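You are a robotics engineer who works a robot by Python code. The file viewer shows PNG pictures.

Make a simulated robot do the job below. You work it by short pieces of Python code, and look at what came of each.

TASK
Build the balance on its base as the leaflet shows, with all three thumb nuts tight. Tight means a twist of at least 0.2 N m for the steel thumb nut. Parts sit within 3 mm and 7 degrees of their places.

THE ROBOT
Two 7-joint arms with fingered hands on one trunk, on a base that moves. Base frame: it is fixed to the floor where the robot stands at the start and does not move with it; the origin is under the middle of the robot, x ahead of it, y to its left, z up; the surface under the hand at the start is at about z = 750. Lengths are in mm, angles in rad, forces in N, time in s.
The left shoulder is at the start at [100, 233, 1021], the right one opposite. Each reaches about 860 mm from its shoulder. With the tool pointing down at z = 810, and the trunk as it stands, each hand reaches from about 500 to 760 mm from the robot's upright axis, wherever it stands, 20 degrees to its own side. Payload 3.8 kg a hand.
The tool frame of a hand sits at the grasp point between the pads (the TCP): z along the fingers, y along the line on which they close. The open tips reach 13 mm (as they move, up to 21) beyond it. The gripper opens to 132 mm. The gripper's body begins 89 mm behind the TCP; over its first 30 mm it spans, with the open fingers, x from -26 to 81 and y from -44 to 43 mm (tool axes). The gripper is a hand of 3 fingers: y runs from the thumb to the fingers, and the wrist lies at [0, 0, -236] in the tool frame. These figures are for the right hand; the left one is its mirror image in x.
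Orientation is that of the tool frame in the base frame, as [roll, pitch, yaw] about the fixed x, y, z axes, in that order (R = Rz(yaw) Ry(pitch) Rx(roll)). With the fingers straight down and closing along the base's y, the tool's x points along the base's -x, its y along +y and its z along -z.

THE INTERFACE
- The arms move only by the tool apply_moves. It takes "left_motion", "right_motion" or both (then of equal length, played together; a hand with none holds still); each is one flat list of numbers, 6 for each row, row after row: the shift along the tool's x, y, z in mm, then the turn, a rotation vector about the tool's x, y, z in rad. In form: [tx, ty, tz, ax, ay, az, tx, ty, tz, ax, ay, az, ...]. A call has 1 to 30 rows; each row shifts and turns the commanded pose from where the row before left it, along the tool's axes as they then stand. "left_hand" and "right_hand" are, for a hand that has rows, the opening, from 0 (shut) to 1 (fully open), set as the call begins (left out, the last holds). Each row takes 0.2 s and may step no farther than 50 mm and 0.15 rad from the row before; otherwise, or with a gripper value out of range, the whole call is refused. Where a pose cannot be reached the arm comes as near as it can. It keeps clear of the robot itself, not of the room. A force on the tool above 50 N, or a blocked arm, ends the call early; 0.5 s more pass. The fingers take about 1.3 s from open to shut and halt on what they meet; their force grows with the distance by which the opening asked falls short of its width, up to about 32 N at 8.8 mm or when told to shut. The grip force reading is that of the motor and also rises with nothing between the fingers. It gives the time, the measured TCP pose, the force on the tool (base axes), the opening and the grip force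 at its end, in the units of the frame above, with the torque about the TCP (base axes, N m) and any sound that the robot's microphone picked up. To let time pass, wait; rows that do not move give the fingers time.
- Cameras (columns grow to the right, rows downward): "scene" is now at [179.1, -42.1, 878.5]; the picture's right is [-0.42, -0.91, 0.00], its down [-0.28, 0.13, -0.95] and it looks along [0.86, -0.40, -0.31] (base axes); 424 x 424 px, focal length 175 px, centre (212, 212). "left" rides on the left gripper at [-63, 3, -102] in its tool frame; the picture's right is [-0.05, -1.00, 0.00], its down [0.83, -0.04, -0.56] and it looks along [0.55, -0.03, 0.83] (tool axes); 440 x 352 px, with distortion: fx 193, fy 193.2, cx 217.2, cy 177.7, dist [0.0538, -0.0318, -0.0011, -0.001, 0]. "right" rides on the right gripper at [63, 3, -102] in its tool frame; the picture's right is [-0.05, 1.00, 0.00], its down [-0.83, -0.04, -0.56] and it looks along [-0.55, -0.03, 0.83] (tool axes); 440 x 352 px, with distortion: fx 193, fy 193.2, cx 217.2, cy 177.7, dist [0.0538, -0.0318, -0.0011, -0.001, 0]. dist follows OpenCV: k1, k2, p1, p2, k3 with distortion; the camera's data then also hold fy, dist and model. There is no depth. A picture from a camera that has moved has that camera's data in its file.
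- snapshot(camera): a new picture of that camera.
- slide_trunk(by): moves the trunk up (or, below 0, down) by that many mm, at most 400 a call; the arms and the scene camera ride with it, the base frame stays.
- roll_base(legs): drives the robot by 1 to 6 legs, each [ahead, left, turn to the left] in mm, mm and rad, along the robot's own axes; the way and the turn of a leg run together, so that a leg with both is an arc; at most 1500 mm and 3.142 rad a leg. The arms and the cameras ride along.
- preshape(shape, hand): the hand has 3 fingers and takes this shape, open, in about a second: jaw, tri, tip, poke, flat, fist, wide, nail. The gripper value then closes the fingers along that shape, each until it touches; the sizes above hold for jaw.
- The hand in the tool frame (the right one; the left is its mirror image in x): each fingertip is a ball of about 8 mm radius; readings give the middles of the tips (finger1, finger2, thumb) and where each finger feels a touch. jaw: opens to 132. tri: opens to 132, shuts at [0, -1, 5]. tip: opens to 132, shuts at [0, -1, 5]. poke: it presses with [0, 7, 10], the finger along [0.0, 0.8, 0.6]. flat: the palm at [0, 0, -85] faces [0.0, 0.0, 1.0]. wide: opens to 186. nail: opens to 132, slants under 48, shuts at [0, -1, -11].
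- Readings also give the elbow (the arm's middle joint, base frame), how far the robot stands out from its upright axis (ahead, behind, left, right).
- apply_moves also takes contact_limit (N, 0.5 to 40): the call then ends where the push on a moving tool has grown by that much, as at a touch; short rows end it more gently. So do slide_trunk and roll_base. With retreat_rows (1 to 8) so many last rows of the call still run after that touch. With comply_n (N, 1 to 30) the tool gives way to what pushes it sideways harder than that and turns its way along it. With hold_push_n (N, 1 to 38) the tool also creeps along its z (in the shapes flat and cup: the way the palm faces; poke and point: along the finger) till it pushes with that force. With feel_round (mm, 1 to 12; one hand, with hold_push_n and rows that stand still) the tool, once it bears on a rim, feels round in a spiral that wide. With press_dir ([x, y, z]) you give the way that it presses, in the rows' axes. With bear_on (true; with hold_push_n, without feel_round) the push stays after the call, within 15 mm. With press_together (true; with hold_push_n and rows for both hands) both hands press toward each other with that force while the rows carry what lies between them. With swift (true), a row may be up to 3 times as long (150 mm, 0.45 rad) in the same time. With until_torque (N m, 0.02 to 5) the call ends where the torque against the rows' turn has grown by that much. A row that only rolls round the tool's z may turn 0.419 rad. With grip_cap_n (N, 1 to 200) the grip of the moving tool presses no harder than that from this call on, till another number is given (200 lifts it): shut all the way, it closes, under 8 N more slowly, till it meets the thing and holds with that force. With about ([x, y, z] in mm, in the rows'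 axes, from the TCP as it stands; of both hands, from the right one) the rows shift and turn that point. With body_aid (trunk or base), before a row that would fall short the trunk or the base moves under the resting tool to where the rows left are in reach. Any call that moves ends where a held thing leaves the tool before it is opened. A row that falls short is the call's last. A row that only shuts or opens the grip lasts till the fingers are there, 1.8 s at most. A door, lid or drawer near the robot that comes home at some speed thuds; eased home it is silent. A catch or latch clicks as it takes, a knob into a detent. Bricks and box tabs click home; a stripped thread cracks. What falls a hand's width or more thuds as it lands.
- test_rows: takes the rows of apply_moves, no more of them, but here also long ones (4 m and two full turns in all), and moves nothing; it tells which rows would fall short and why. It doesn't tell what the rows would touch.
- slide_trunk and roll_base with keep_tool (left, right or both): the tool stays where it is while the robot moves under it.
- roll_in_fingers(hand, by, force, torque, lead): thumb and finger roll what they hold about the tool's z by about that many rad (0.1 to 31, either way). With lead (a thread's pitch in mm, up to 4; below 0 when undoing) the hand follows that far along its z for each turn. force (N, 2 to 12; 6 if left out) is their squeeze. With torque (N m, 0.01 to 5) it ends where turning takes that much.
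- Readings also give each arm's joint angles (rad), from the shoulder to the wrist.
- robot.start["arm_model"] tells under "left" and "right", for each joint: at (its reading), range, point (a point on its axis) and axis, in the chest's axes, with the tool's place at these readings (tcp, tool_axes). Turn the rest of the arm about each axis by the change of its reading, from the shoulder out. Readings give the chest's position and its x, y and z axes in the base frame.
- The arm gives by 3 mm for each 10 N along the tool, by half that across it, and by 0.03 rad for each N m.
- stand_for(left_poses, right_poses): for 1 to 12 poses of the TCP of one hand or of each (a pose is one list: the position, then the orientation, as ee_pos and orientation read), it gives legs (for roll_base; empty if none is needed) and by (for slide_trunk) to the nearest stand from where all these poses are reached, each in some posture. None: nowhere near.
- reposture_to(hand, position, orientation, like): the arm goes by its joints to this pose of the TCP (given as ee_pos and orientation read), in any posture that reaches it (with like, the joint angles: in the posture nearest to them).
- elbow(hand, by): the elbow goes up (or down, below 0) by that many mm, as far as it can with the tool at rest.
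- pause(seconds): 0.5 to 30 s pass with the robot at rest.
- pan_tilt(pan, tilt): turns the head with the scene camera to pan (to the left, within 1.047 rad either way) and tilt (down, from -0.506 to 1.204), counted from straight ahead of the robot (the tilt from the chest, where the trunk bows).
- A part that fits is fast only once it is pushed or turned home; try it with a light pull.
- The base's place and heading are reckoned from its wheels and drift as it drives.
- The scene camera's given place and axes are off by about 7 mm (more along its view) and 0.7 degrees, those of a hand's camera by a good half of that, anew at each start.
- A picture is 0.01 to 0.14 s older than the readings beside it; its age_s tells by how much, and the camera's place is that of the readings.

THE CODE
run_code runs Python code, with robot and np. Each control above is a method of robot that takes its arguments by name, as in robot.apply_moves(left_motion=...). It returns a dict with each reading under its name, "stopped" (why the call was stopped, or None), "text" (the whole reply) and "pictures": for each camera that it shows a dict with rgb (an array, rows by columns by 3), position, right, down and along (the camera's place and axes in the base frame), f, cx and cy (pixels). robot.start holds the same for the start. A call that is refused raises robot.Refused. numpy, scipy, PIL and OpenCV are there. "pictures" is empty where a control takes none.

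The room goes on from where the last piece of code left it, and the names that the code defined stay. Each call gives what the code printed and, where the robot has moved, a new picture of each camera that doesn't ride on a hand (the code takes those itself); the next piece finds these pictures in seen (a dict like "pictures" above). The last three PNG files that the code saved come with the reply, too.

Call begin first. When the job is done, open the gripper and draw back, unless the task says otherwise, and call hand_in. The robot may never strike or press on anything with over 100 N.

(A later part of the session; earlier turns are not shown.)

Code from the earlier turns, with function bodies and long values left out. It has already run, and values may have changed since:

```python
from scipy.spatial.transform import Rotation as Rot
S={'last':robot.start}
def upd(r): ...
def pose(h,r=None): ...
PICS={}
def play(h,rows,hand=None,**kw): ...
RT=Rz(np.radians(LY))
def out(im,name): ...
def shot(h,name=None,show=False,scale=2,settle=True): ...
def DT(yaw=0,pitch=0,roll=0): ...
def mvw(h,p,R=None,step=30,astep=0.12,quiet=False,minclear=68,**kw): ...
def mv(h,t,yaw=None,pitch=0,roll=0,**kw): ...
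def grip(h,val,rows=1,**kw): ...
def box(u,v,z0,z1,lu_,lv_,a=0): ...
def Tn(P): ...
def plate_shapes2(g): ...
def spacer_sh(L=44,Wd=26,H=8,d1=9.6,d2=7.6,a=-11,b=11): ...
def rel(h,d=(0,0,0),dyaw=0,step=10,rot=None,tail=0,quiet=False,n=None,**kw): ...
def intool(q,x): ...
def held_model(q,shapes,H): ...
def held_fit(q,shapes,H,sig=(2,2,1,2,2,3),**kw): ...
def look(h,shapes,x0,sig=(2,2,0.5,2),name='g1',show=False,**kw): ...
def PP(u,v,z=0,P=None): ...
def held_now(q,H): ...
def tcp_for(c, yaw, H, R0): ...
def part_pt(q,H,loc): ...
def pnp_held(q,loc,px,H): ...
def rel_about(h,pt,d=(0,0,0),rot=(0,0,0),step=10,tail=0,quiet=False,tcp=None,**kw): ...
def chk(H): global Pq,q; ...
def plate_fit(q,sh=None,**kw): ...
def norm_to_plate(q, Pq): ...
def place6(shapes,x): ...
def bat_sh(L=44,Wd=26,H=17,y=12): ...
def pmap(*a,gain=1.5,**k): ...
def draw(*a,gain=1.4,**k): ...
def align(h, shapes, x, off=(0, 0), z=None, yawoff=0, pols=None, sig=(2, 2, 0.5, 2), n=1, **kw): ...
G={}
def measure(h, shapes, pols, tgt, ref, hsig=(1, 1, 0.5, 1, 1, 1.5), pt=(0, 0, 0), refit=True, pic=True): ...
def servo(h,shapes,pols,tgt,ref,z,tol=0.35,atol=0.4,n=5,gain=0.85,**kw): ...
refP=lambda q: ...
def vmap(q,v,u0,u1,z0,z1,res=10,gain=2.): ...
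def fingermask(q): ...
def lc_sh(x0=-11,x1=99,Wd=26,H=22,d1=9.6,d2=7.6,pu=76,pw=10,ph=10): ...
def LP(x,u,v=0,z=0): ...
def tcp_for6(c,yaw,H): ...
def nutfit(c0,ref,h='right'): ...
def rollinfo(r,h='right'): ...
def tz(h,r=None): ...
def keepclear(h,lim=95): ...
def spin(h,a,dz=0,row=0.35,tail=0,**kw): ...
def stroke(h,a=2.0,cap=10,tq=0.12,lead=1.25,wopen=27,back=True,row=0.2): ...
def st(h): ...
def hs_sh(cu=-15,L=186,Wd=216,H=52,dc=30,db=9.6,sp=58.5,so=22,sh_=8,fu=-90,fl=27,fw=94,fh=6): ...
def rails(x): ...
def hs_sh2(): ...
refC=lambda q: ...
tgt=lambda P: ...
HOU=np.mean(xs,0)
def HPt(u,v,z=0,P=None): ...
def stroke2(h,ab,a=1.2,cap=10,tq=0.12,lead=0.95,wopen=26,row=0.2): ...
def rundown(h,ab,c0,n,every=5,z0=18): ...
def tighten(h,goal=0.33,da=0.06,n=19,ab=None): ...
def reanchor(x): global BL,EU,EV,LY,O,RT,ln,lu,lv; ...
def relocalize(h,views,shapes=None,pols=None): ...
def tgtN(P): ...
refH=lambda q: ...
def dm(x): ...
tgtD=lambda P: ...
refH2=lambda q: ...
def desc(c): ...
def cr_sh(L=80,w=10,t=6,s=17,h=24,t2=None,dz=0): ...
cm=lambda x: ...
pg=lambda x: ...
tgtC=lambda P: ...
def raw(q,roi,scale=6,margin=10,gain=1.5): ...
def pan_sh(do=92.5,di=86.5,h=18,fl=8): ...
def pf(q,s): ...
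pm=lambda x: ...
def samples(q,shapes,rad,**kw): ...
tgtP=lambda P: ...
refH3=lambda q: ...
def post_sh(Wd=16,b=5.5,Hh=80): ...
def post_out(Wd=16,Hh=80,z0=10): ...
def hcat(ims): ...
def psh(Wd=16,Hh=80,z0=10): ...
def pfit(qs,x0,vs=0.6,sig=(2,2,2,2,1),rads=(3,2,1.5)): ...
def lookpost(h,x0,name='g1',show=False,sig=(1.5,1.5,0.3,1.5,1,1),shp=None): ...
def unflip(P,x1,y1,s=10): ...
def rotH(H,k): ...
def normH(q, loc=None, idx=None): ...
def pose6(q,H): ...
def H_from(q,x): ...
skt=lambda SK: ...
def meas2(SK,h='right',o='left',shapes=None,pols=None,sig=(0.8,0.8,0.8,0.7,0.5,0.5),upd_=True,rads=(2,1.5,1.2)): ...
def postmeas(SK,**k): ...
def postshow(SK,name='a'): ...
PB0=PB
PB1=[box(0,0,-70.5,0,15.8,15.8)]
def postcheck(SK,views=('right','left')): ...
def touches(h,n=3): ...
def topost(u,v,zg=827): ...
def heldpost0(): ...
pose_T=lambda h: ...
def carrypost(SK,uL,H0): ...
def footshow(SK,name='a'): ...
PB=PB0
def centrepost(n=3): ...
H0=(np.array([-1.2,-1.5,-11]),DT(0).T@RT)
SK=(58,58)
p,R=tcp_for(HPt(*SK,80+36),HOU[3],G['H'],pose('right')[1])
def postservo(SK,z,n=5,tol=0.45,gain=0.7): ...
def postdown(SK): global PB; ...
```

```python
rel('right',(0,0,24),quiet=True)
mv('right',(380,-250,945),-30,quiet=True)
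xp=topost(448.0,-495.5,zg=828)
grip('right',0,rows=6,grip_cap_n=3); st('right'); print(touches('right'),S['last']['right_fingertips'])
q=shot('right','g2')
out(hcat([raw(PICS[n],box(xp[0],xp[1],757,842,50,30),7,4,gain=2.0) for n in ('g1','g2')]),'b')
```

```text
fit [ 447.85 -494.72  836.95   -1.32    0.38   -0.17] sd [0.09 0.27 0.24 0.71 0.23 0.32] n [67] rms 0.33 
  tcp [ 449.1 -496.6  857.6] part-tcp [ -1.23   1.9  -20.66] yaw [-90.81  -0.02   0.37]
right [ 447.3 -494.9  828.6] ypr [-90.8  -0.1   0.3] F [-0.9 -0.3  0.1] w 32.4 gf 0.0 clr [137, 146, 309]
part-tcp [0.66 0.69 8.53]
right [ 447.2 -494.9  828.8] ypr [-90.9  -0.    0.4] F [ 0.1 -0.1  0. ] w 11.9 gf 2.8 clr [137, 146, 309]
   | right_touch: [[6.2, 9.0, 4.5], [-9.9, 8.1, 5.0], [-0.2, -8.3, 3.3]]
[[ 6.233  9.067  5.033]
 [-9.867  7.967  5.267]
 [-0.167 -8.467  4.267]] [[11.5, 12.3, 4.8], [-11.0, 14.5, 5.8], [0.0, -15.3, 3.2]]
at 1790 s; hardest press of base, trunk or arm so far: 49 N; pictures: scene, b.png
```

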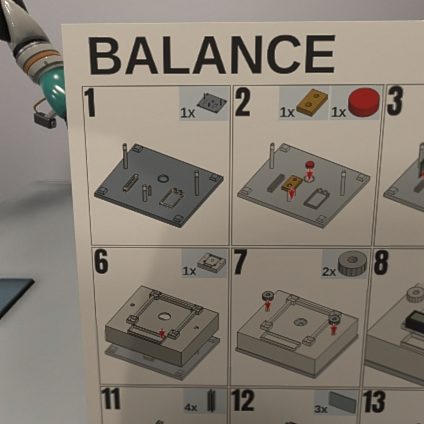

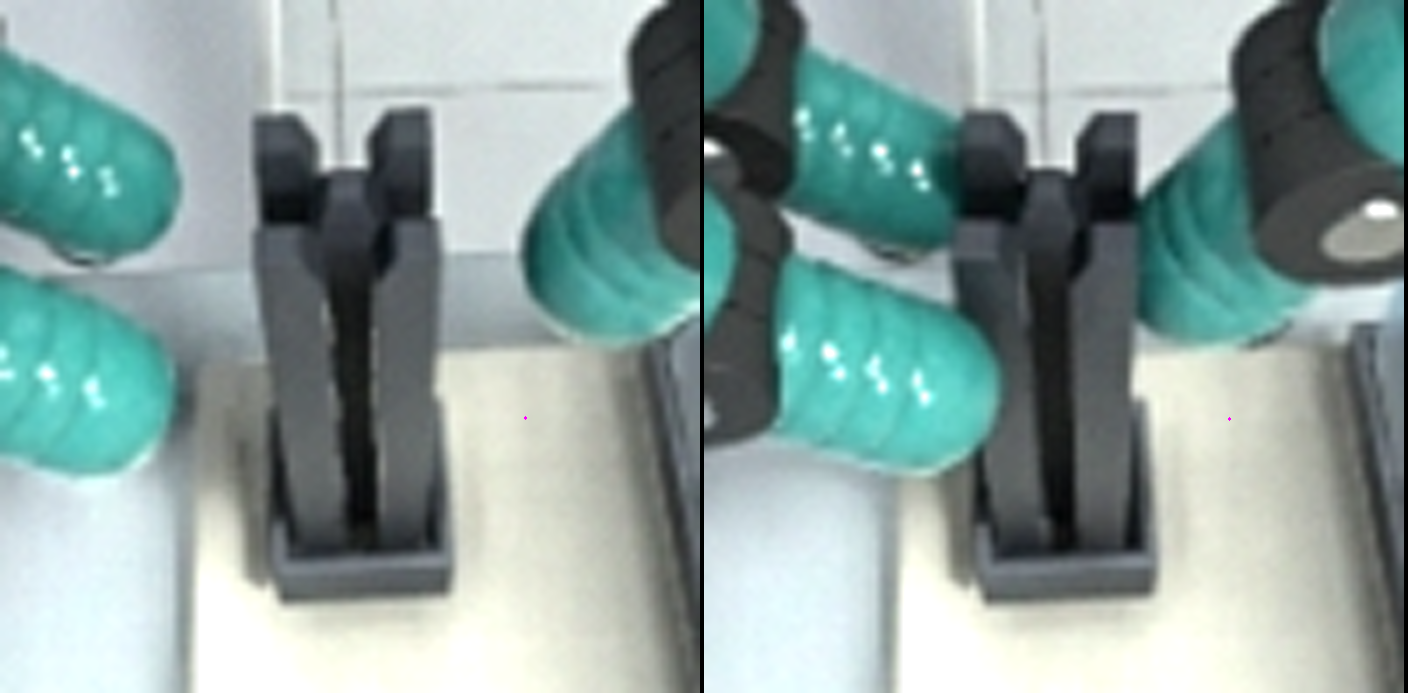

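```python
grip('right',26/132,rows=4); rel('right',(0.4,-1.2,0),quiet=True); print(pose_T('right'))
grip('right',0,rows=5,grip_cap_n=3); tc=touches('right'); print(tc,S['last']['right_fingertips'])
if abs(tc[0,0]+tc[1,0])/2<1.0:
    grip('right',0,rows=3,grip_cap_n=6); st('right')
    rel('right',(0,0,17),step=1.5,contact_limit=4); print(touches('right'),S['last']['right_fingertips'])
q=shot('right','g2')
out(hcat([raw(PICS[n],box(xp[0],xp[1],757,858,50,30),7,4,gain=2.0) for n in ('g2',)]),'a')
```

```text
[ 447.332 -494.874  828.8  ]
[[ 5.533  8.767  5.1  ]
 [-9.467  6.767  4.767]
 [-1.133 -7.933  4.267]] [[11.7, 13.6, 4.8], [-11.9, 13.2, 5.0], [0.0, -15.9, 4.0]]
at 1795 s; hardest press of base, trunk or arm so far: 49 N; pictures: scene, a.png
```

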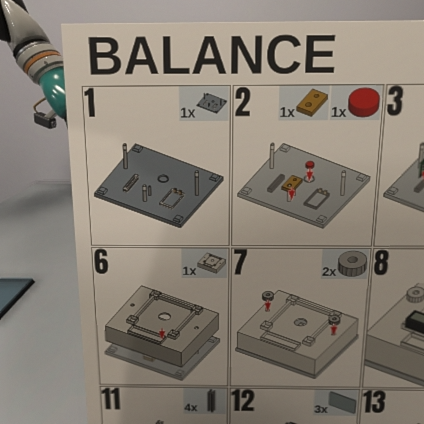

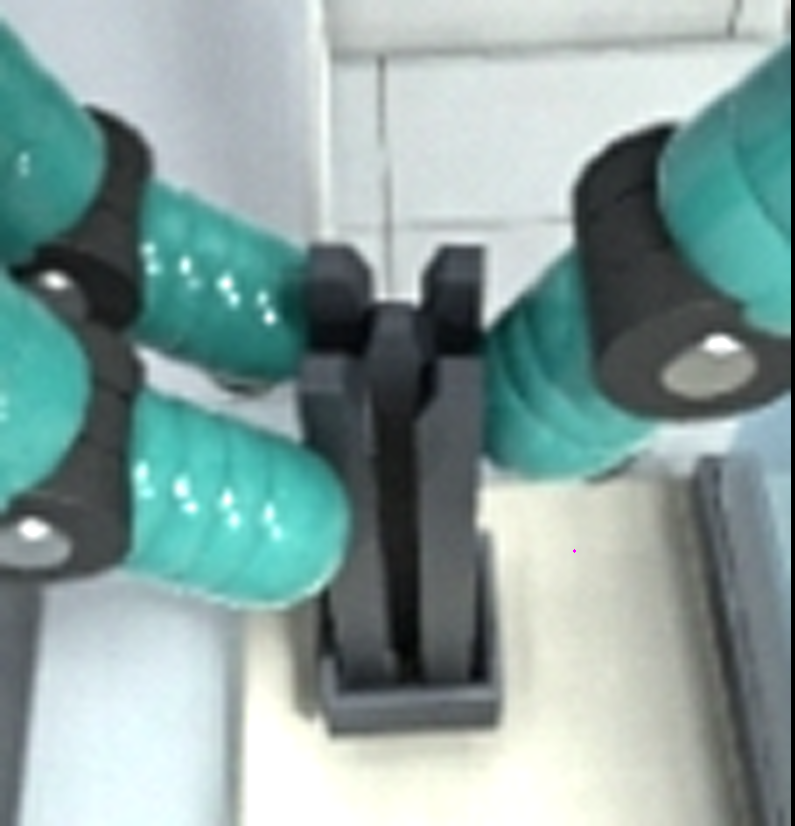

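```python
def nudge(h,tg,tol=(0.8,0.45,1.5),n=8):
    for i in range(n):
        upd(robot.pause(seconds=0.5)); e=np.array(tg)-pose_T(h)
        if (np.abs(e)<np.array(tol)).all(): break
        rel(h,e,quiet=True)
    print('nudge',i,pose_T(h).round(2))
grip('right',26/132,rows=4); nudge('right',(447.5,-496.7,828.5))
grip('right',0,rows=5,grip_cap_n=3); tc=touches('right'); print(tc,S['last']['right_fingertips'])
if abs(tc[0,0]+tc[1,0])/2<1.1:
    grip('right',0,rows=3,grip_cap_n=6); st('right')
    rel('right',(0,0,17),step=1.5,contact_limit=4); print(touches('right'),S['last']['right_fingertips'])
q=shot('right','g2')
out(hcat([raw(PICS[n],box(xp[0],xp[1],757,858,50,30),7,4,gain=2.0) for n in ('g2',)]),'a')
```

```text
nudge 5 [ 447.03 -496.5   828.8 ]
[[ 9.3    7.133  5.067]
 [-6.9    7.267  4.9  ]
 [ 0.033 -5.533  3.033]] [[11.7, 13.1, 4.3], [-11.5, 11.5, 5.1], [-0.1, -12.1, 4.2]]
at 1807 s; hardest press of base, trunk or arm so far: 49 N; pictures: scene, a.png
```

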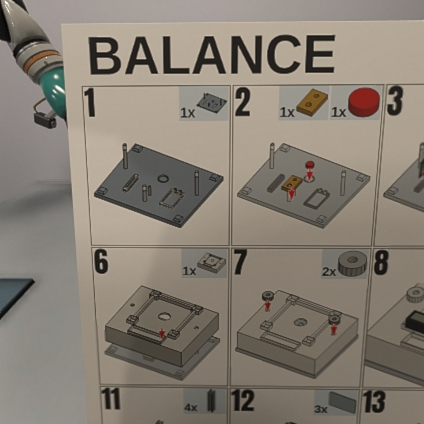

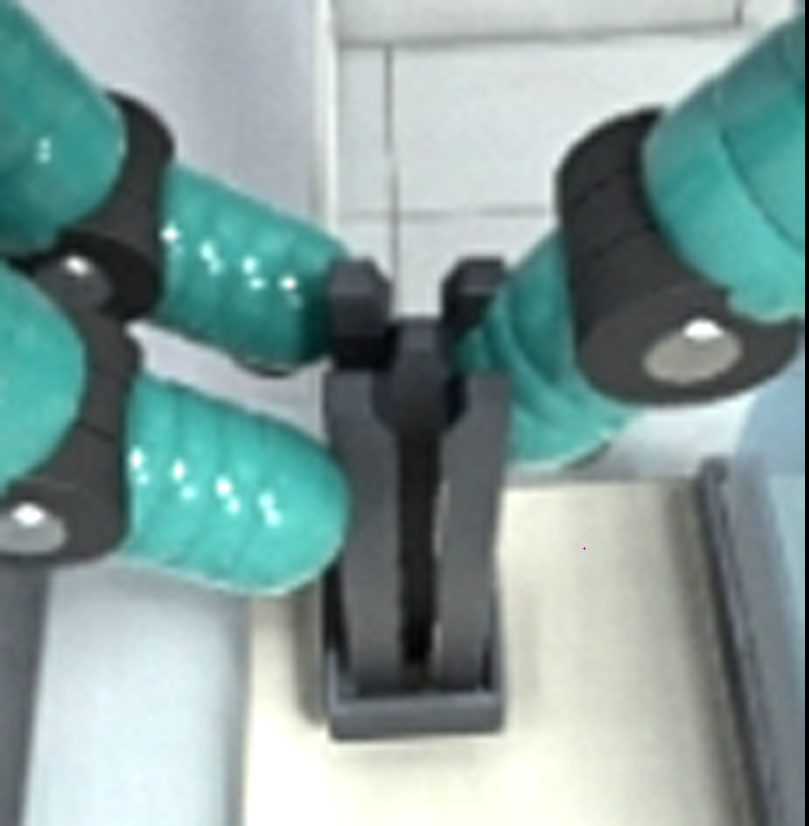

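```python
grip('right',0,rows=3,grip_cap_n=6); st('right')
rel('right',(0,0,17),step=1.5,contact_limit=4); print(touches('right'),S['last']['right_fingertips'])
q=shot('right','g2')
out(hcat([raw(PICS[n],box(xp[0],xp[1],757,858,50,30),7,4,gain=2.0) for n in ('g2',)]),'a')
```

```text
right [ 447.  -496.4  828.6] ypr [-90.7  -0.    0.4] F [ 0.1 -0.1 -0.4] w 8.1 gf 3.9 clr [138, 147, 309]
   | right_touch: [[8.9, 7.0, 5.2], [-7.1, 6.9, 5.1], [0.3, -4.7, 3.4]]
right [ 446.6 -495.5  845.2] ypr [-90.7  -0.    0.4] F [-0.6 -0.8  0.3] w 8.0 gf 4.4 clr [145, 155, 308]
   | right_touch: [[9.3, 6.9, 5.3], [-5.2, 6.5, 5.4], [0.6, -5.5, 3.1]]
[[10.1    7.5    4.867]
 [-5.967  7.3    5.033]
 [-0.067 -4.8    2.933]] [[11.7, 13.1, 4.3], [-11.8, 10.3, 5.1], [-0.1, -12.1, 4.2]]
at 1812 s; hardest press of base, trunk or arm so far: 49 N; pictures: scene, a.png
```

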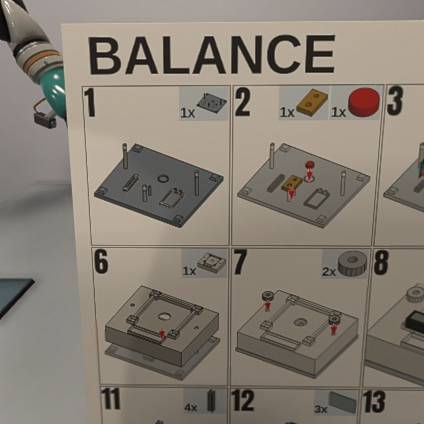

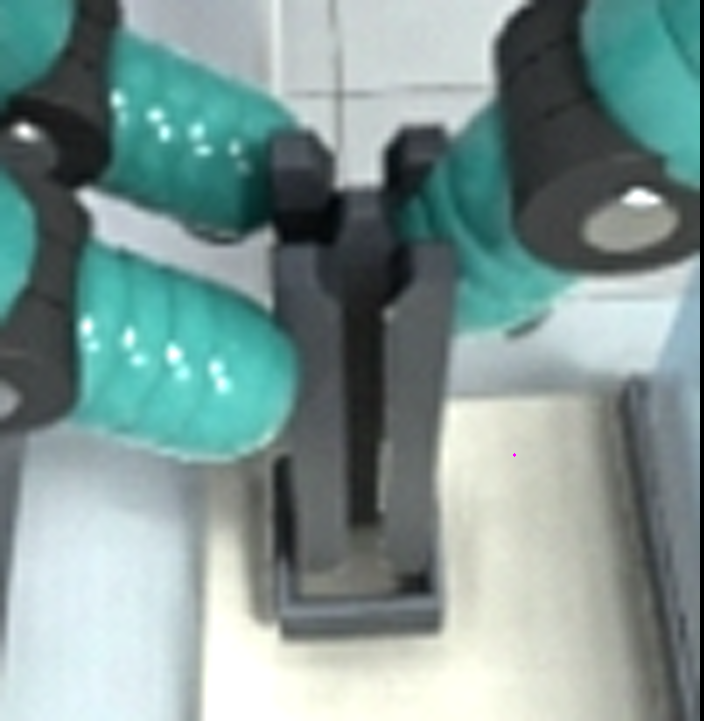

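```python
mv('left',(295,100,878),90,-30,step=20,contact_limit=4)
H0=(np.array([2,-1.5,-8.3]),DT(0).T@RT)
H=carrypost(None,None,H0)
SK=(-58,58)
mv('right',(329,-200,930),step=14,quiet=True); mv('right',(329,-65,930),step=14,quiet=True)
p,R=tcp_for(HPt(*SK,80+37),HOU[3],G['H'],pose('right')[1])
mvw('right',p,R,step=12,astep=0.06)
e,ea,x=postmeas(SK,sig=(1.2,1.2,0.6,1,1,1),rads=(3,2,1.2)); postshow(SK,'a')
```

```text
left [293.4  99.3 877.7] ypr [ 90.4 -30.1   0.1] F [ 0.5 -0.8  0.1] w 98.4 gf 0.1 clr [323, 276, 216]
right [ 350.1 -225.7  925.3] ypr [ 0.2 -0.5  0.2] F [-0.2 -1.  -1. ] w 8.1 gf 4.0 clr [180, 191, 205]
   | right_touch: [[10.1, 7.5, 5.1], [-6.3, 7.4, 5.6], [1.1, -5.3, 2.5]]
fit [-0.33  0.12 -0.05 -0.67 -0.6  -0.72] sd [0.27 0.21 0.24 0.16 0.24 1.62] n [58] rms 0.14 
(array([ 348.846, -227.418,  933.42 ]), array([ 0.843, -0.088,  0.756])) [ 1.666 -1.38  -8.345]
right [274.   -5.6 927.2] ypr [-1.6 -0.3 -0. ] F [ 0.2  0.1 -0.6] w 8.0 gf 4.1 clr [174, 195, 129]
   | right_touch: [[10.6, 6.7, 5.3], [-6.0, 7.5, 4.7], [1.2, -5.3, 3.4]]
  foot err [ 1.93  1.62 38.09] yaw -0.5 tilt [ 0.6 -0.1] held [ 1.4 -1.4 -8.1] F [-0.1  0.4 -0. ] gf 3.8
at 1834 s; hardest press of base, trunk or arm so far: 49 N; pictures: scene, b.png, a.png
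```

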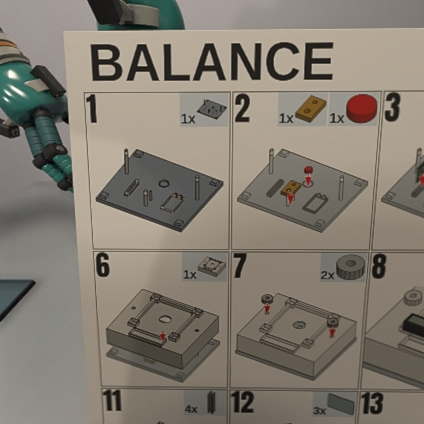

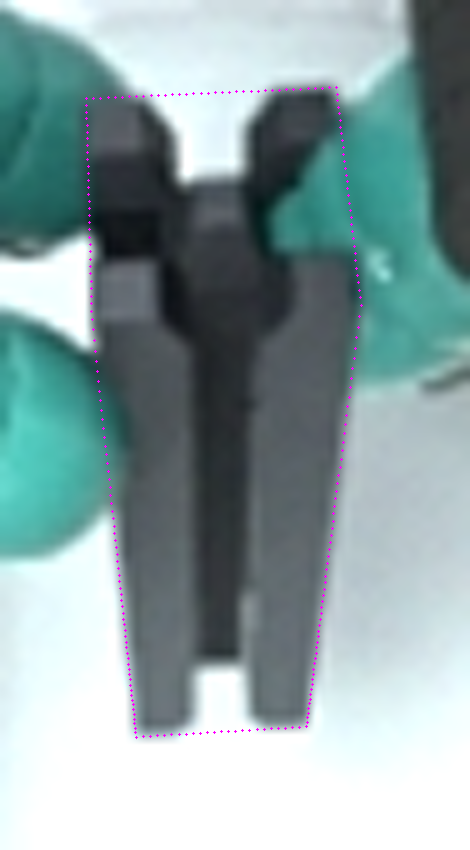

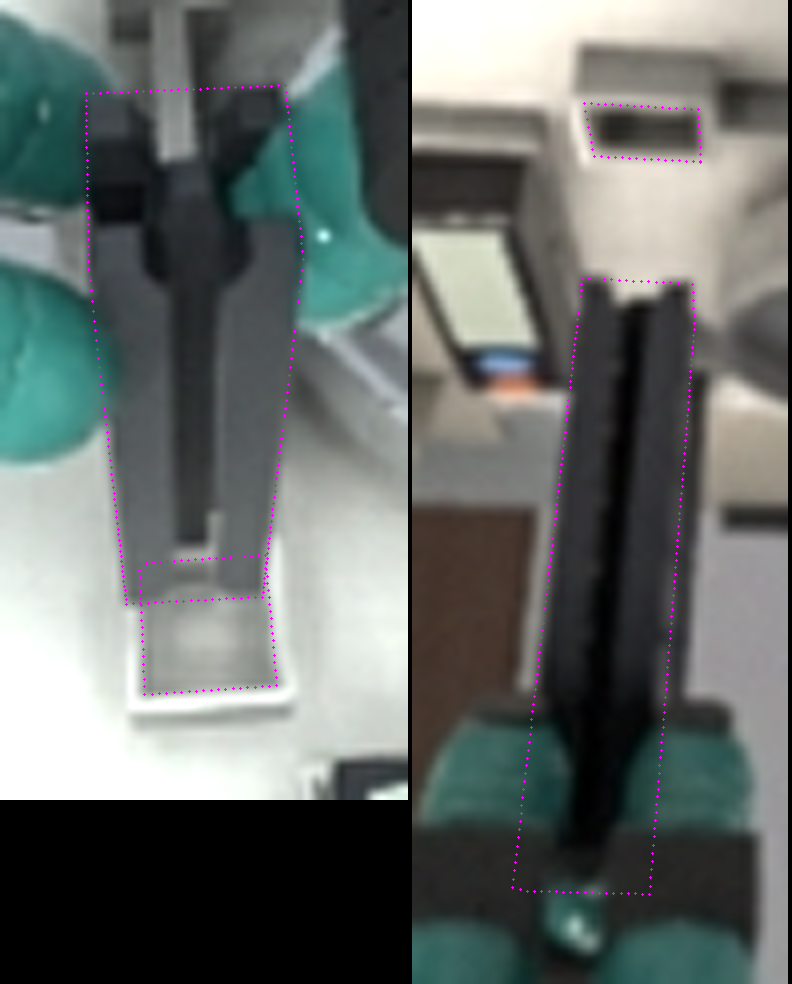

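```python
e=postservo(SK,12.5,n=7); footshow(SK,'c')
if np.hypot(*e[:2])<0.6: print(postdown(SK))
```

```text
foot err [ 1.98  1.44 38.  ] yaw -0.6 tilt [ 0.6 -0.1] held [ 1.4 -1.4 -8.1] F [-0.3  0.1 -0.5] gf 3.7
  foot err [ 0.11 -0.22 12.87] yaw -0.6 tilt [ 0.5 -0.2] held [ 1.4 -1.4 -8.1] F [-0.1  0.2 -0.7] gf 4.2
STOPPED stopped in row 19 (right hand): the force on the tool changed by as much as was asked; the commanded pose now lies on the row's line, as far along as the tool got
right [272.5  -7.7 888.8] ypr [-1.5 -0.5  0.1] F [ 0.4 -0.1  0.3] w 8.0 gf 4.6 clr [159, 171, 128]
   | right_touch: [[9.7, 7.0, 5.0], [-6.4, 7.5, 4.8], [0.9, -5.3, 2.8]]
   | heard: snap
  foot err [ 0.05 -0.26 -0.34] yaw -0.5 tilt [0.2 0.1] held [ 1.4 -1.4 -8.1] F [0.4 0.2 0.5] gf 4.4
right [272.5  -7.7 888.7] ypr [-1.5 -0.3  0.1] F [0.2 0.1 0.4] w 34.1 gf 0.1 clr [159, 171, 128]
right [272.8  -8.3 922.7] ypr [-1.5 -0.3  0.1] F [-0.6  0.7  0.5] w 34.1 gf 0.1 clr [171, 192, 128]
post top err [ 0.28  0.05 -0.26] yaw 0.1 tilt [-0.9  0.3]
True
at 1847 s; hardest press of base, trunk or arm so far: 49 N; pictures: scene, c.png, b.png, a.png
```

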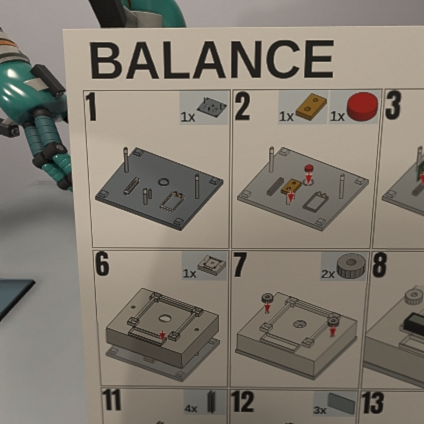

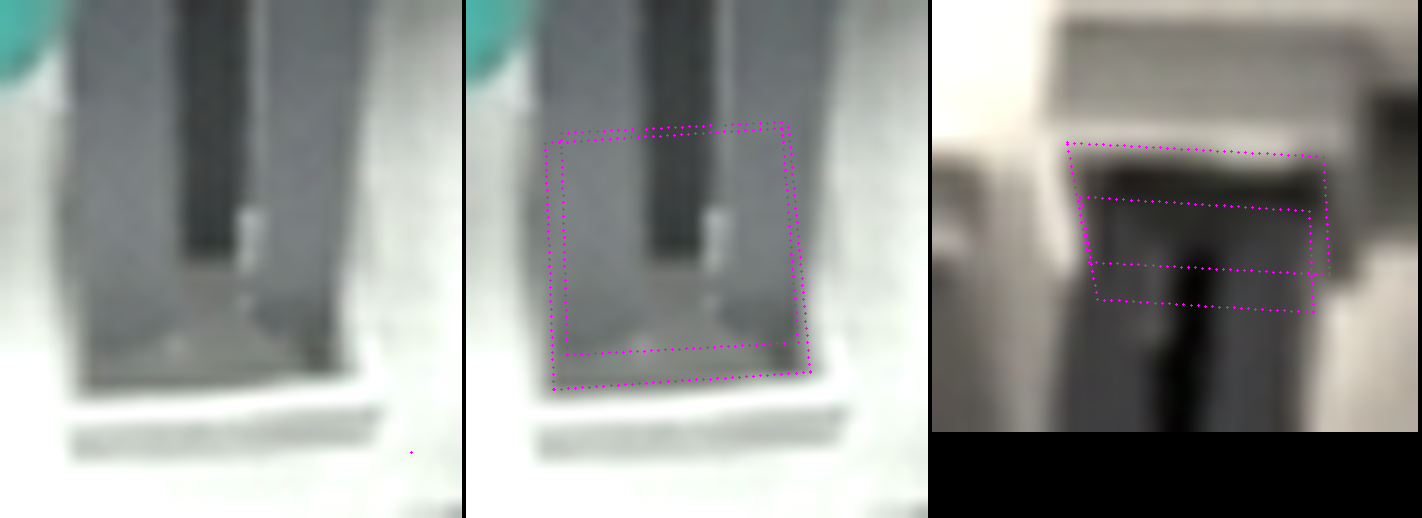

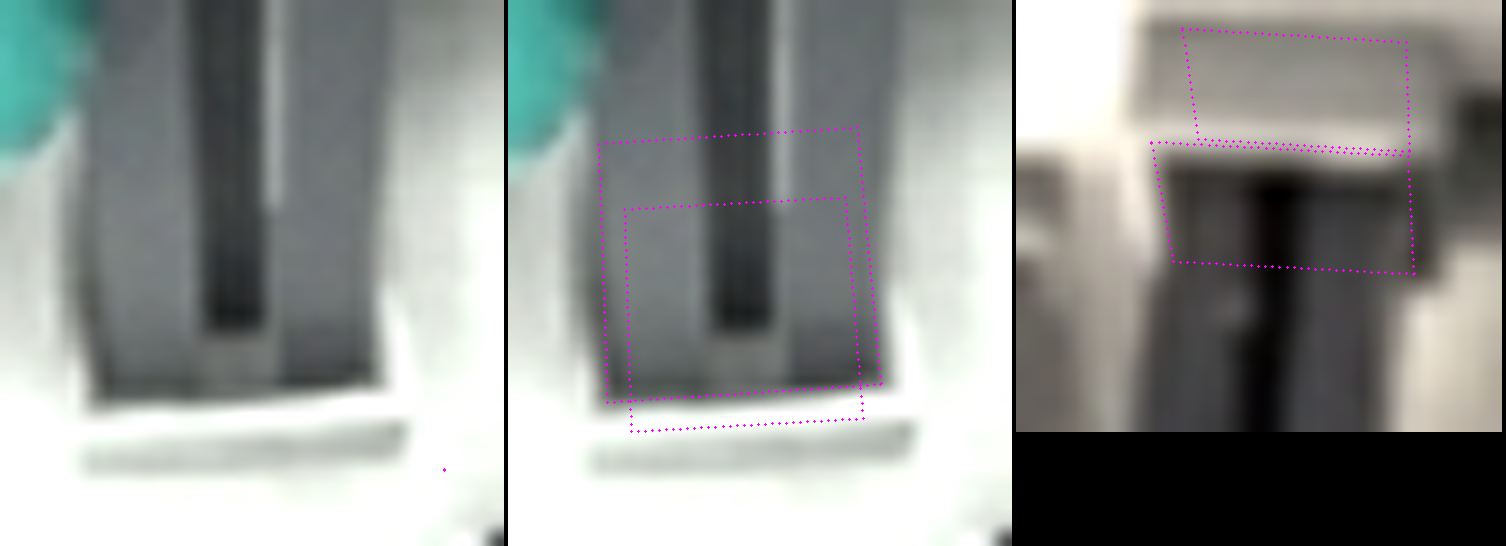

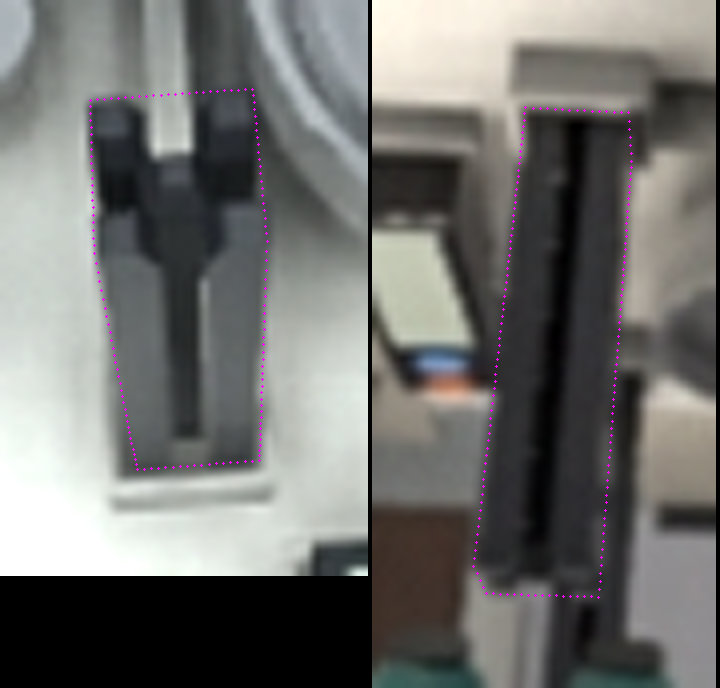

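```python
_upd=upd; HEARD=[]
def upd(r):
    for l in r.get('text','').split('\n'):
        if 'heard' in l or 'sound' in l: HEARD.append((r.get('clock'),l)); print('   >>',r.get('clock'),l)
    return _upd(r)
def regrip_post(SK,yaw=-0.8):
    c=HPt(*SK,0); grip('right',32/132,rows=3)
    mv('right',(c[0]+0.8,c[1]+0.5,922),yaw,step=15,quiet=True,contact_limit=3)
    mv('right',(c[0]+0.8,c[1]+0.5,888),yaw,step=5,quiet=True,contact_limit=2.5)
    nudge('right',(c[0]+0.8,c[1]+0.5,888),tol=(0.7,0.9,1.5),n=5)
    grip('right',0,rows=5,grip_cap_n=3); print(touches('right',2)); grip('right',0,rows=2,grip_cap_n=6); st('right')
def fz(h='right'):
    r=upd(robot.pause(seconds=0.6)); return (RT.T@np.array(r[h+'_mean force'])).round(2)
regrip_post((-58,58))
print('rest',fz(),pose_T('right'))
r=rel('right',(0,0,3),step=0.5,contact_limit=1.5,quiet=True); print('pull',fz(),pose_T('right'))
q=shot('left','o1'); qn_,_=normH(q,SK); out(draw(qn_,place6(PB1,np.r_[HPt(*SK,80),HOU[3],0,0]),8,12,gain=1.4),'a')
```

```text
nudge 0 [272.22  -8.72 887.3 ]
[[10.05  7.05  5.05]
 [-5.85  8.25  5.25]
 [-0.15 -7.85  3.95]]
right [272.4  -8.7 887.3] ypr [-0.6  0.2  0. ] F [0.8 0.6 0. ] w 11.9 gf 4.2 clr [156, 168, 127]
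   | right_touch: [[10.2, 7.0, 5.1], [-6.3, 8.3, 5.4], [-0.5, -8.4, 3.9]]
rest [ 0.46  0.46 -0.06] [272.417  -8.674 887.3  ]
STOPPED stopped in row 5 (right hand): the force on the tool changed by as much as was asked; the commanded pose now lies on the row's line, as far along as the tool got
pull [0.24 0.18 0.13] [272.611  -8.624 887.5  ]
at 1857 s; hardest press of base, trunk or arm so far: 49 N; pictures: scene, a.png
```

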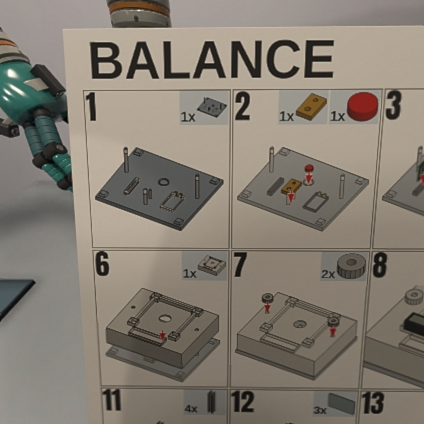

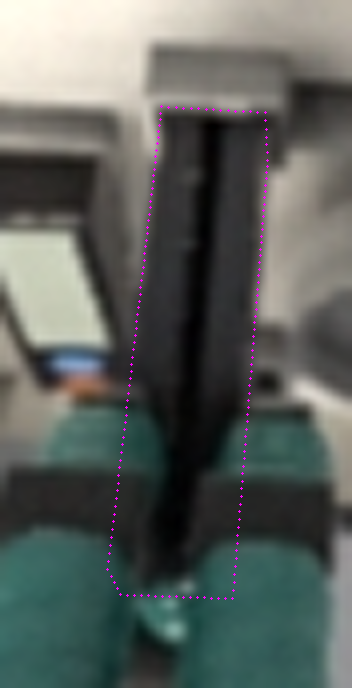

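```python
def pulltest(h='right',fmax=1.5,dmax=3.0):
    z0=pose_T(h)[2]; f0=fz(h)[2]; 
    for i in range(8):
        play(h,[[0,0,-0.5,0,0,0]]); f=fz(h); dz=pose_T(h)[2]-z0; print('   dz %.1f'%dz,f)
        if f[2]-f0<-fmax: print('  HELD'); return True,dz
        if dz>dmax: break
    print('  LOOSE'); return False,dz
print(pulltest())
```

```text
dz 0.0 [-0.04  2.21  0.14]
   dz 0.0 [-0.09  1.84  0.51]
   dz 1.1 [-0.2   0.36 -1.09]
   dz 2.2 [ 1.51  1.95 -3.09]
  HELD
(True, np.float64(2.2000000000000455))
at 1862 s; hardest press of base, trunk or arm so far: 49 N; pictures: scene
```

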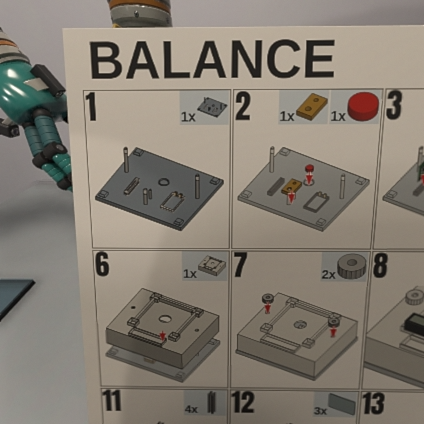

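```python
def letgo(h='right',w=34,up=35):
    grip(h,w/132,rows=5); rel(h,(0,0,up),step=6,contact_limit=2.5,quiet=True)
rel('right',(0,0,-1.8),quiet=True); print(fz())
letgo(); postcheck((-58,58))
regrip_post((-58,-58))
held,dz=pulltest()
```

```text
[2.78 1.55 2.19]
post top err [ 0.2   0.07 -0.49] yaw -0.1 tilt [-1.   0.3]
nudge 1 [ 270.71 -123.97  888.5 ]
[[ 9.95  7.95  5.05]
 [-5.75  9.    4.95]
 [ 0.   -6.7   4.45]]
right [ 270.8 -123.9  888.5] ypr [-1.1  0.1  0. ] F [-0.1 -0.   0.6] w 9.4 gf 4.3 clr [163, 166, 124]
   | right_touch: [[10.8, 7.9, 4.1], [-4.3, 9.5, 4.9], [4.2, -8.2, 3.8]]
   dz 0.1 [0.19 0.25 0.24]
   dz -0.5 [ 0.02 -0.24  0.05]
   dz -0.6 [ 0.18 -0.17 -0.35]
   dz 1.2 [ 0.04 -0.14 -1.48]
   dz 1.1 [ 0.58  0.48 -2.09]
  HELD
at 1889 s; hardest press of base, trunk or arm so far: 49 N; pictures: scene, a.png
```

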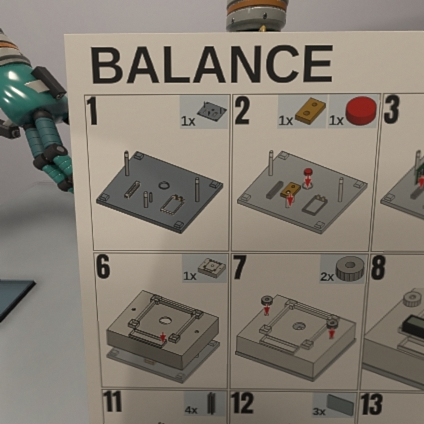

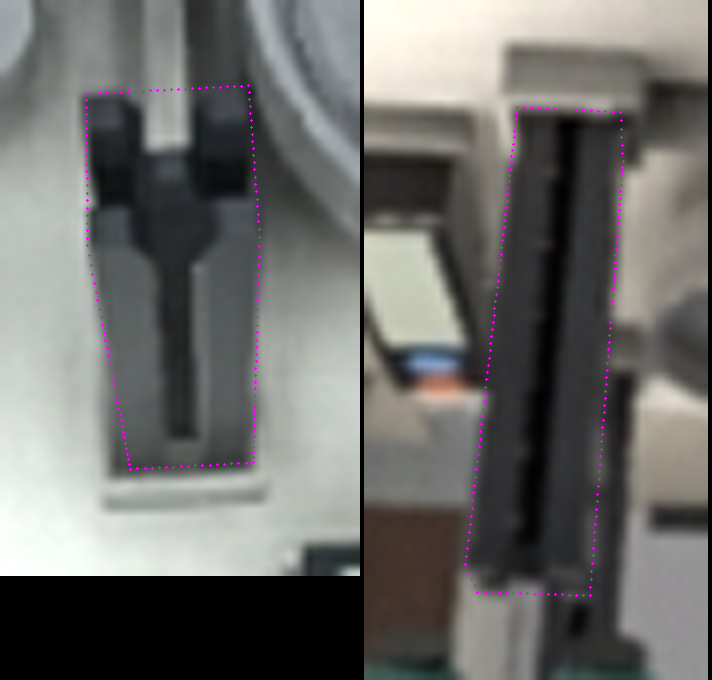

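```python
rel('right',(0,0,-1.0),quiet=True); letgo()
for sk in [(58,-58),(58,58)]:
    c=HPt(*sk,0)
    grip('right',32/132,rows=2)
    mv('right',(c[0]-0.8,c[1]+0.5,924),-0.8,step=20,quiet=True,contact_limit=3)
    mv('right',(c[0]-0.8,c[1]+0.5,888),-0.8,step=5,quiet=True,contact_limit=2.5)
    nudge('right',(c[0]-0.8,c[1]+0.5,888),tol=(0.7,0.9,1.5),n=5)
    grip('right',0,rows=5,grip_cap_n=3); print(touches('right',2)); grip('right',0,rows=2,grip_cap_n=6); st('right')
    held,dz=pulltest()
    if held: rel('right',(0,0,-dz*0.8),quiet=True)
    else: rel('right',(0,0,-dz-3),step=0.6,contact_limit=2.5); print(fz())
    letgo()
```

```text
nudge 2 [ 385.95 -125.07  886.8 ]
[[ 9.5   7.8   5.15]
 [-5.4   9.35  4.45]
 [ 0.2  -8.1   3.95]]
right [ 386.  -125.3  886.6] ypr [-0.6  0.1 -0.1] F [-0.1  0.  -0.2] w 10.0 gf 6.4 clr [151, 168, 242]
   | right_touch: [[10.8, 7.9, 4.6], [-6.4, 8.7, 4.4], [0.1, -6.5, 4.7]]
   dz -0.1 [-0.18 -0.42 -0.05]
   dz 1.6 [0.15 0.68 0.01]
   dz 1.6 [0.08 0.17 0.1 ]
   dz 2.0 [ 0.41  0.41 -0.17]
   dz 2.5 [ 0.14  0.12 -0.32]
   dz 1.4 [ 0.12  0.16 -0.5 ]
   dz 3.5 [ 0.47 -0.01 -0.54]
  LOOSE
STOPPED stopped in row 7 (right hand): the force on the tool changed by as much as was asked; the commanded pose now lies on the row's line, as far along as the tool got
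right [ 386.6 -125.9  887.5] ypr [-0.7 -0.1 -0. ] F [0.9 0.9 0.1] w 8.9 gf 6.3 clr [151, 168, 242]
   | right_touch: [[11.1, 6.3, 4.5], [-4.8, 6.7, 4.3], [0.4, -8.1, 2.8]]
[0.35 0.14 0.3 ]
nudge 0 [386.8   -8.86 887.1 ]
[[ 8.55  7.15  4.8 ]
 [-7.8   6.7   5.2 ]
 [ 0.   -8.7   4.05]]
right [386.8  -8.8 887.2] ypr [-1.  -0.1 -0.1] F [ 0.1 -0.   0.3] w 11.8 gf 5.8 clr [139, 153, 240]
   | right_touch: [[7.6, 6.3, 4.9], [-7.4, 7.1, 5.5], [-0.3, -9.6, 4.5]]
   dz 1.5 [-0.03  0.18  0.15]
   dz 1.5 [ 0.11 -0.11  0.04]
   dz 1.5 [ 0.07  0.13 -0.13]
   dz 3.8 [ 0.18 -0.1   0.21]
  LOOSE
STOPPED stopped in row 10 (right hand): the force on the tool changed by as much as was asked; the commanded pose now lies on the row's line, as far along as the tool got
right [386.7 -10.1 886.5] ypr [-1.  -0.1 -0.1] F [0.4 1.5 1.5] w 11.2 gf 6.6 clr [138, 151, 240]
   | right_touch: [[8.1, 5.9, 3.9], [-7.8, 5.0, 5.4], [-0.4, -6.7, 1.8]]
[-0.09  0.46  1.09]
at 1943 s; hardest press of base, trunk or arm so far: 49 N; pictures: scene
```

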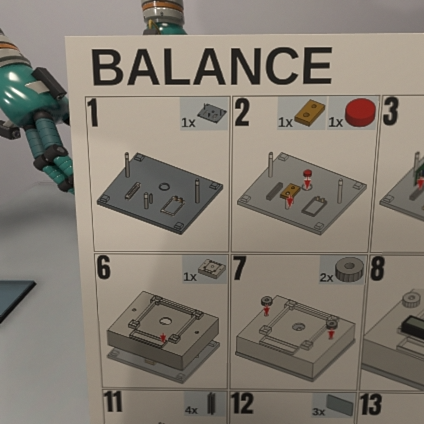

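```python
def gopost(sk,z=887):
    c=HPt(*sk,0); grip('right',32/132,rows=2)
    mv('right',(c[0]-0.6,c[1]+0.3,924),-0.8,step=20,quiet=True,contact_limit=3)
    mv('right',(c[0]-0.6,c[1]+0.3,z),-0.8,step=5,quiet=True,contact_limit=2.5)
    nudge('right',(c[0]-0.6,c[1]+0.3,z),tol=(0.7,0.9,1.5),n=5)
    grip('right',0,rows=5,grip_cap_n=3); print(touches('right',2)); grip('right',0,rows=2,grip_cap_n=7); st('right')
gopost((58,58))
n0=len(HEARD)
for f in (3,5):
    r=play('right',[[0]*6]*7,hold_push_n=f); st('right')
    if len(HEARD)>n0: break
print(fz(),HEARD)
```

```text
nudge 4 [386.69 -10.03 887.1 ]
[[ 8.05  7.1   4.55]
 [-7.95  7.35  6.55]
 [ 0.   -9.15  4.4 ]]
right [386.7  -9.9 886.8] ypr [-0.8  0.2  0.3] F [0.4 0.1 0.6] w 8.8 gf 6.9 clr [136, 150, 239]
   | right_touch: [[8.0, 5.3, 5.2], [-7.6, 5.7, 4.7], [0.5, -6.9, 3.4]]
   >> 1956.4 heard: snap
right [386.7  -8.5 886.8] ypr [-0.8  0.3  0.4] F [0.8 1.3 2.3] w 8.1 gf 7.0 clr [135, 149, 239]
   | right_touch: [[8.0, 5.5, 5.4], [-8.2, 5.7, 4.8], [0.3, -6.7, 2.5]]
   | heard: snap
[0.69 1.87 2.64] [(1956.4, 'heard: snap')]
at 1957 s; hardest press of base, trunk or arm so far: 49 N; pictures: scene
```

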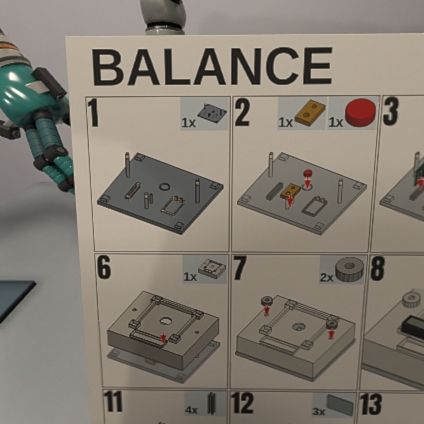

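```python
letgo()
def pushhome(h='right',fs=(3,5),rows=7):
    n0=len(HEARD)
    for f in fs:
        r=play(h,[[0]*6]*rows,hold_push_n=f); st(h); print(fz(h))
        if len(HEARD)>n0: return True
    return False
gopost((58,-58)); print(pushhome()); letgo()
gopost((-58,-58)); print(pushhome(fs=(4,))); letgo()
for sk in [(-58,-58)]: postcheck(sk)
```

```text
nudge 4 [ 383.46 -125.4   887.1 ]
[[ 7.55  8.8   4.8 ]
 [-9.4   8.1   4.6 ]
 [ 0.1  -7.85  3.65]]
right [ 383.5 -125.4  887.1] ypr [-0.6 -0.2 -0. ] F [0.  0.1 0.1] w 11.8 gf 6.9 clr [141, 156, 238]
   | right_touch: [[6.6, 8.6, 5.2], [-8.6, 7.5, 4.9], [-0.1, -6.6, 3.5]]
   >> 1978.7 heard: snap
right [ 384.8 -125.4  883.8] ypr [-0.6 -0.2  0.1] F [-0.1  1.1  2.2] w 11.3 gf 6.3 clr [140, 154, 238]
   | right_touch: [[6.0, 8.5, 3.9], [-8.2, 6.3, 5.1], [-0.1, -5.3, 1.8]]
   | heard: snap
[-0.02  1.71  2.51]
True
nudge 2 [ 269.58 -124.78  888.  ]
[[ 7.9   9.25  4.7 ]
 [-7.75  8.45  5.75]
 [ 3.15 -7.5   4.35]]
right [ 269.8 -124.7  887.6] ypr [-1.1 -0.4  0.1] F [0.3 0.1 0.2] w 9.6 gf 4.6 clr [148, 158, 124]
   | right_touch: [[7.5, 9.2, 5.5], [-8.1, 8.5, 6.5], [3.0, -6.3, 3.9]]
   >> 1999.4 heard: snap
right [ 270.5 -123.7  884.7] ypr [-1.1 -0.3  0.1] F [0.3 0.1 2.8] w 9.0 gf 7.0 clr [147, 157, 124]
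   | right_touch: [[7.8, 7.8, 4.8], [-8.4, 7.1, 5.0], [0.2, -4.8, 2.6]]
   | heard: snap
[0.31 0.56 3.66]
True
post top err [ 0.32  0.1  -1.84] yaw -0.9 tilt [0.5 0.8]
at 2005 s; hardest press of base, trunk or arm so far: 49 N; pictures: scene, a.png
```

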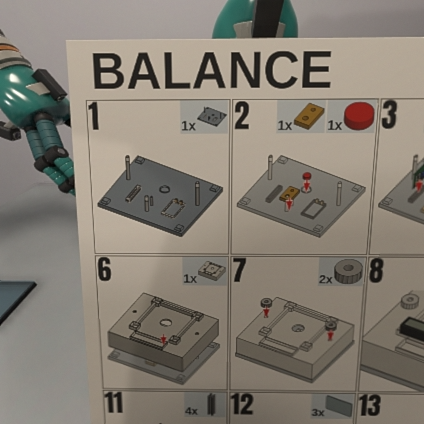

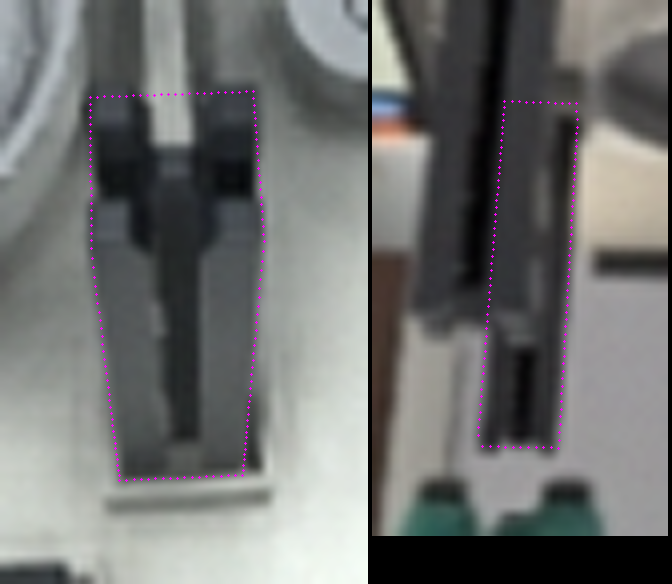

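```python
gopost((-58,58)); print(pushhome(fs=(3,5))); letgo()
postcheck((-58,58))
```

```text
nudge 2 [271.74  -8.85 887.2 ]
[[ 8.9   7.9   5.1 ]
 [-6.9   7.65  5.05]
 [ 0.45 -8.05  4.15]]
right [273.2  -7.4 887. ] ypr [-0.6  0.3  0. ] F [ 0.  -0.2  0.3] w 10.4 gf 4.6 clr [142, 158, 126]
   | right_touch: [[8.7, 7.0, 4.7], [-6.6, 7.2, 4.7], [0.0, -4.7, 2.4]]
right [271.6  -7.2 885.9] ypr [-0.6  0.3  0. ] F [0.2 0.  2.6] w 8.8 gf 6.9 clr [141, 157, 125]
   | right_touch: [[9.9, 6.9, 4.5], [-6.4, 7.3, 4.5], [0.6, -5.6, 2.3]]
[0.5  0.06 3.26]
right [271.7  -7.2 885.6] ypr [-0.6  0.3  0. ] F [-0.2 -0.   4.2] w 8.9 gf 7.0 clr [141, 156, 126]
   | right_touch: [[9.6, 6.6, 5.6], [-6.0, 6.5, 3.8], [0.1, -5.0, 1.9]]
[-0.22 -0.26  4.76]
False
post top err [ 0.25  0.11 -0.21] yaw -0.0 tilt [-0.9  0.3]
at 2029 s; hardest press of base, trunk or arm so far: 49 N; pictures: scene, a.png
```

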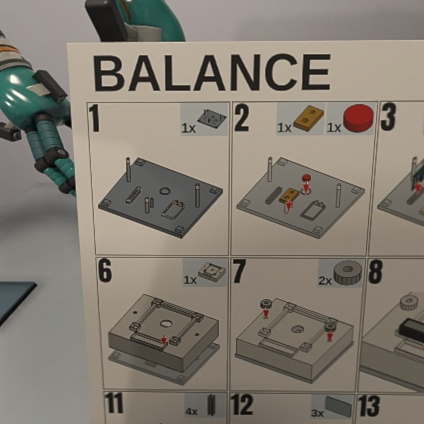

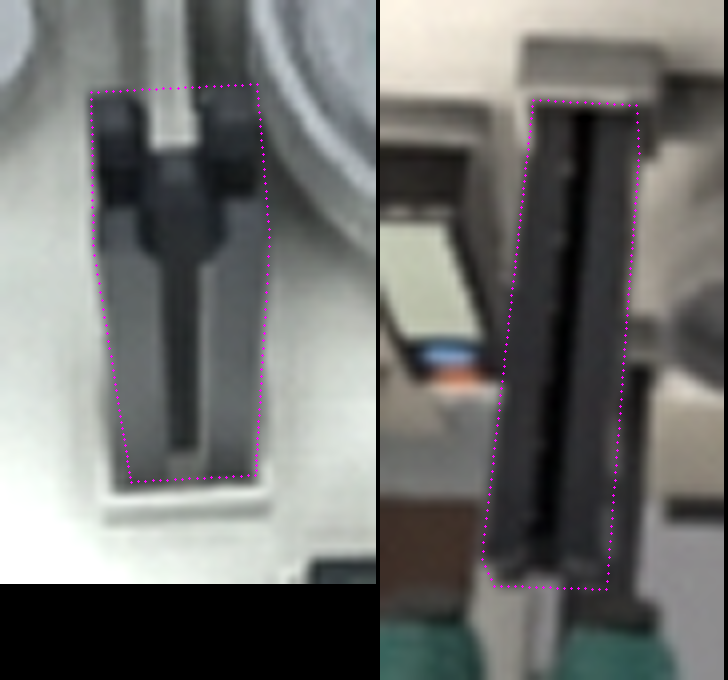

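```python
c=HPt(-1.5,-0.4,0)
mv('right',(c[0],c[1],930),-0.8,step=20,quiet=True)
grip('right',0,rows=6,grip_cap_n=10)
mv('right',(c[0],c[1],860),-0.8,step=10,contact_limit=2.5)
rel('right',(0,0,-20),step=1.2,contact_limit=1.5)
n0=len(HEARD)
for f in (3,5):
    r=play('right',[[0]*6]*7,hold_push_n=f); st('right'); print(fz())
print(HEARD[n0:])
rel('right',(0,0,30),step=5)
q=shot('right','g1',show=True)
```

```text
right [328.3 -66.9 860.5] ypr [-1.  -0.3  0. ] F [ 0.6 -0.  -0.6] w 0.2 gf 9.5 clr [126, 141, 182]
STOPPED stopped in row 17 (right hand): the force on the tool changed by as much as was asked; the commanded pose now lies on the row's line, as far along as the tool got
right [326.9 -66.8 842.7] ypr [-1.1 -0.4  0.1] F [0.  0.  0.6] w 0.2 gf 9.7 clr [116, 130, 182]
right [326.9 -66.4 842.4] ypr [-1.1 -0.4  0.1] F [-0.3  0.2  2.7] w 0.2 gf 9.9 clr [116, 130, 182]
[-0.22 -0.26  2.51]
right [326.8 -67.2 842.3] ypr [-1.  -0.2 -0. ] F [ 0.1 -0.2  4.2] w 0.2 gf 10.1 clr [116, 130, 182]
[-0.33 -0.4   4.18]
[]
right [327.6 -66.1 869.7] ypr [-1.  -0.2 -0. ] F [ 0.7 -0.   0.2] w 0.2 gf 9.7 clr [127, 142, 182]
at 2046 s; hardest press of base, trunk or arm so far: 49 N; pictures: scene, g1.png
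```

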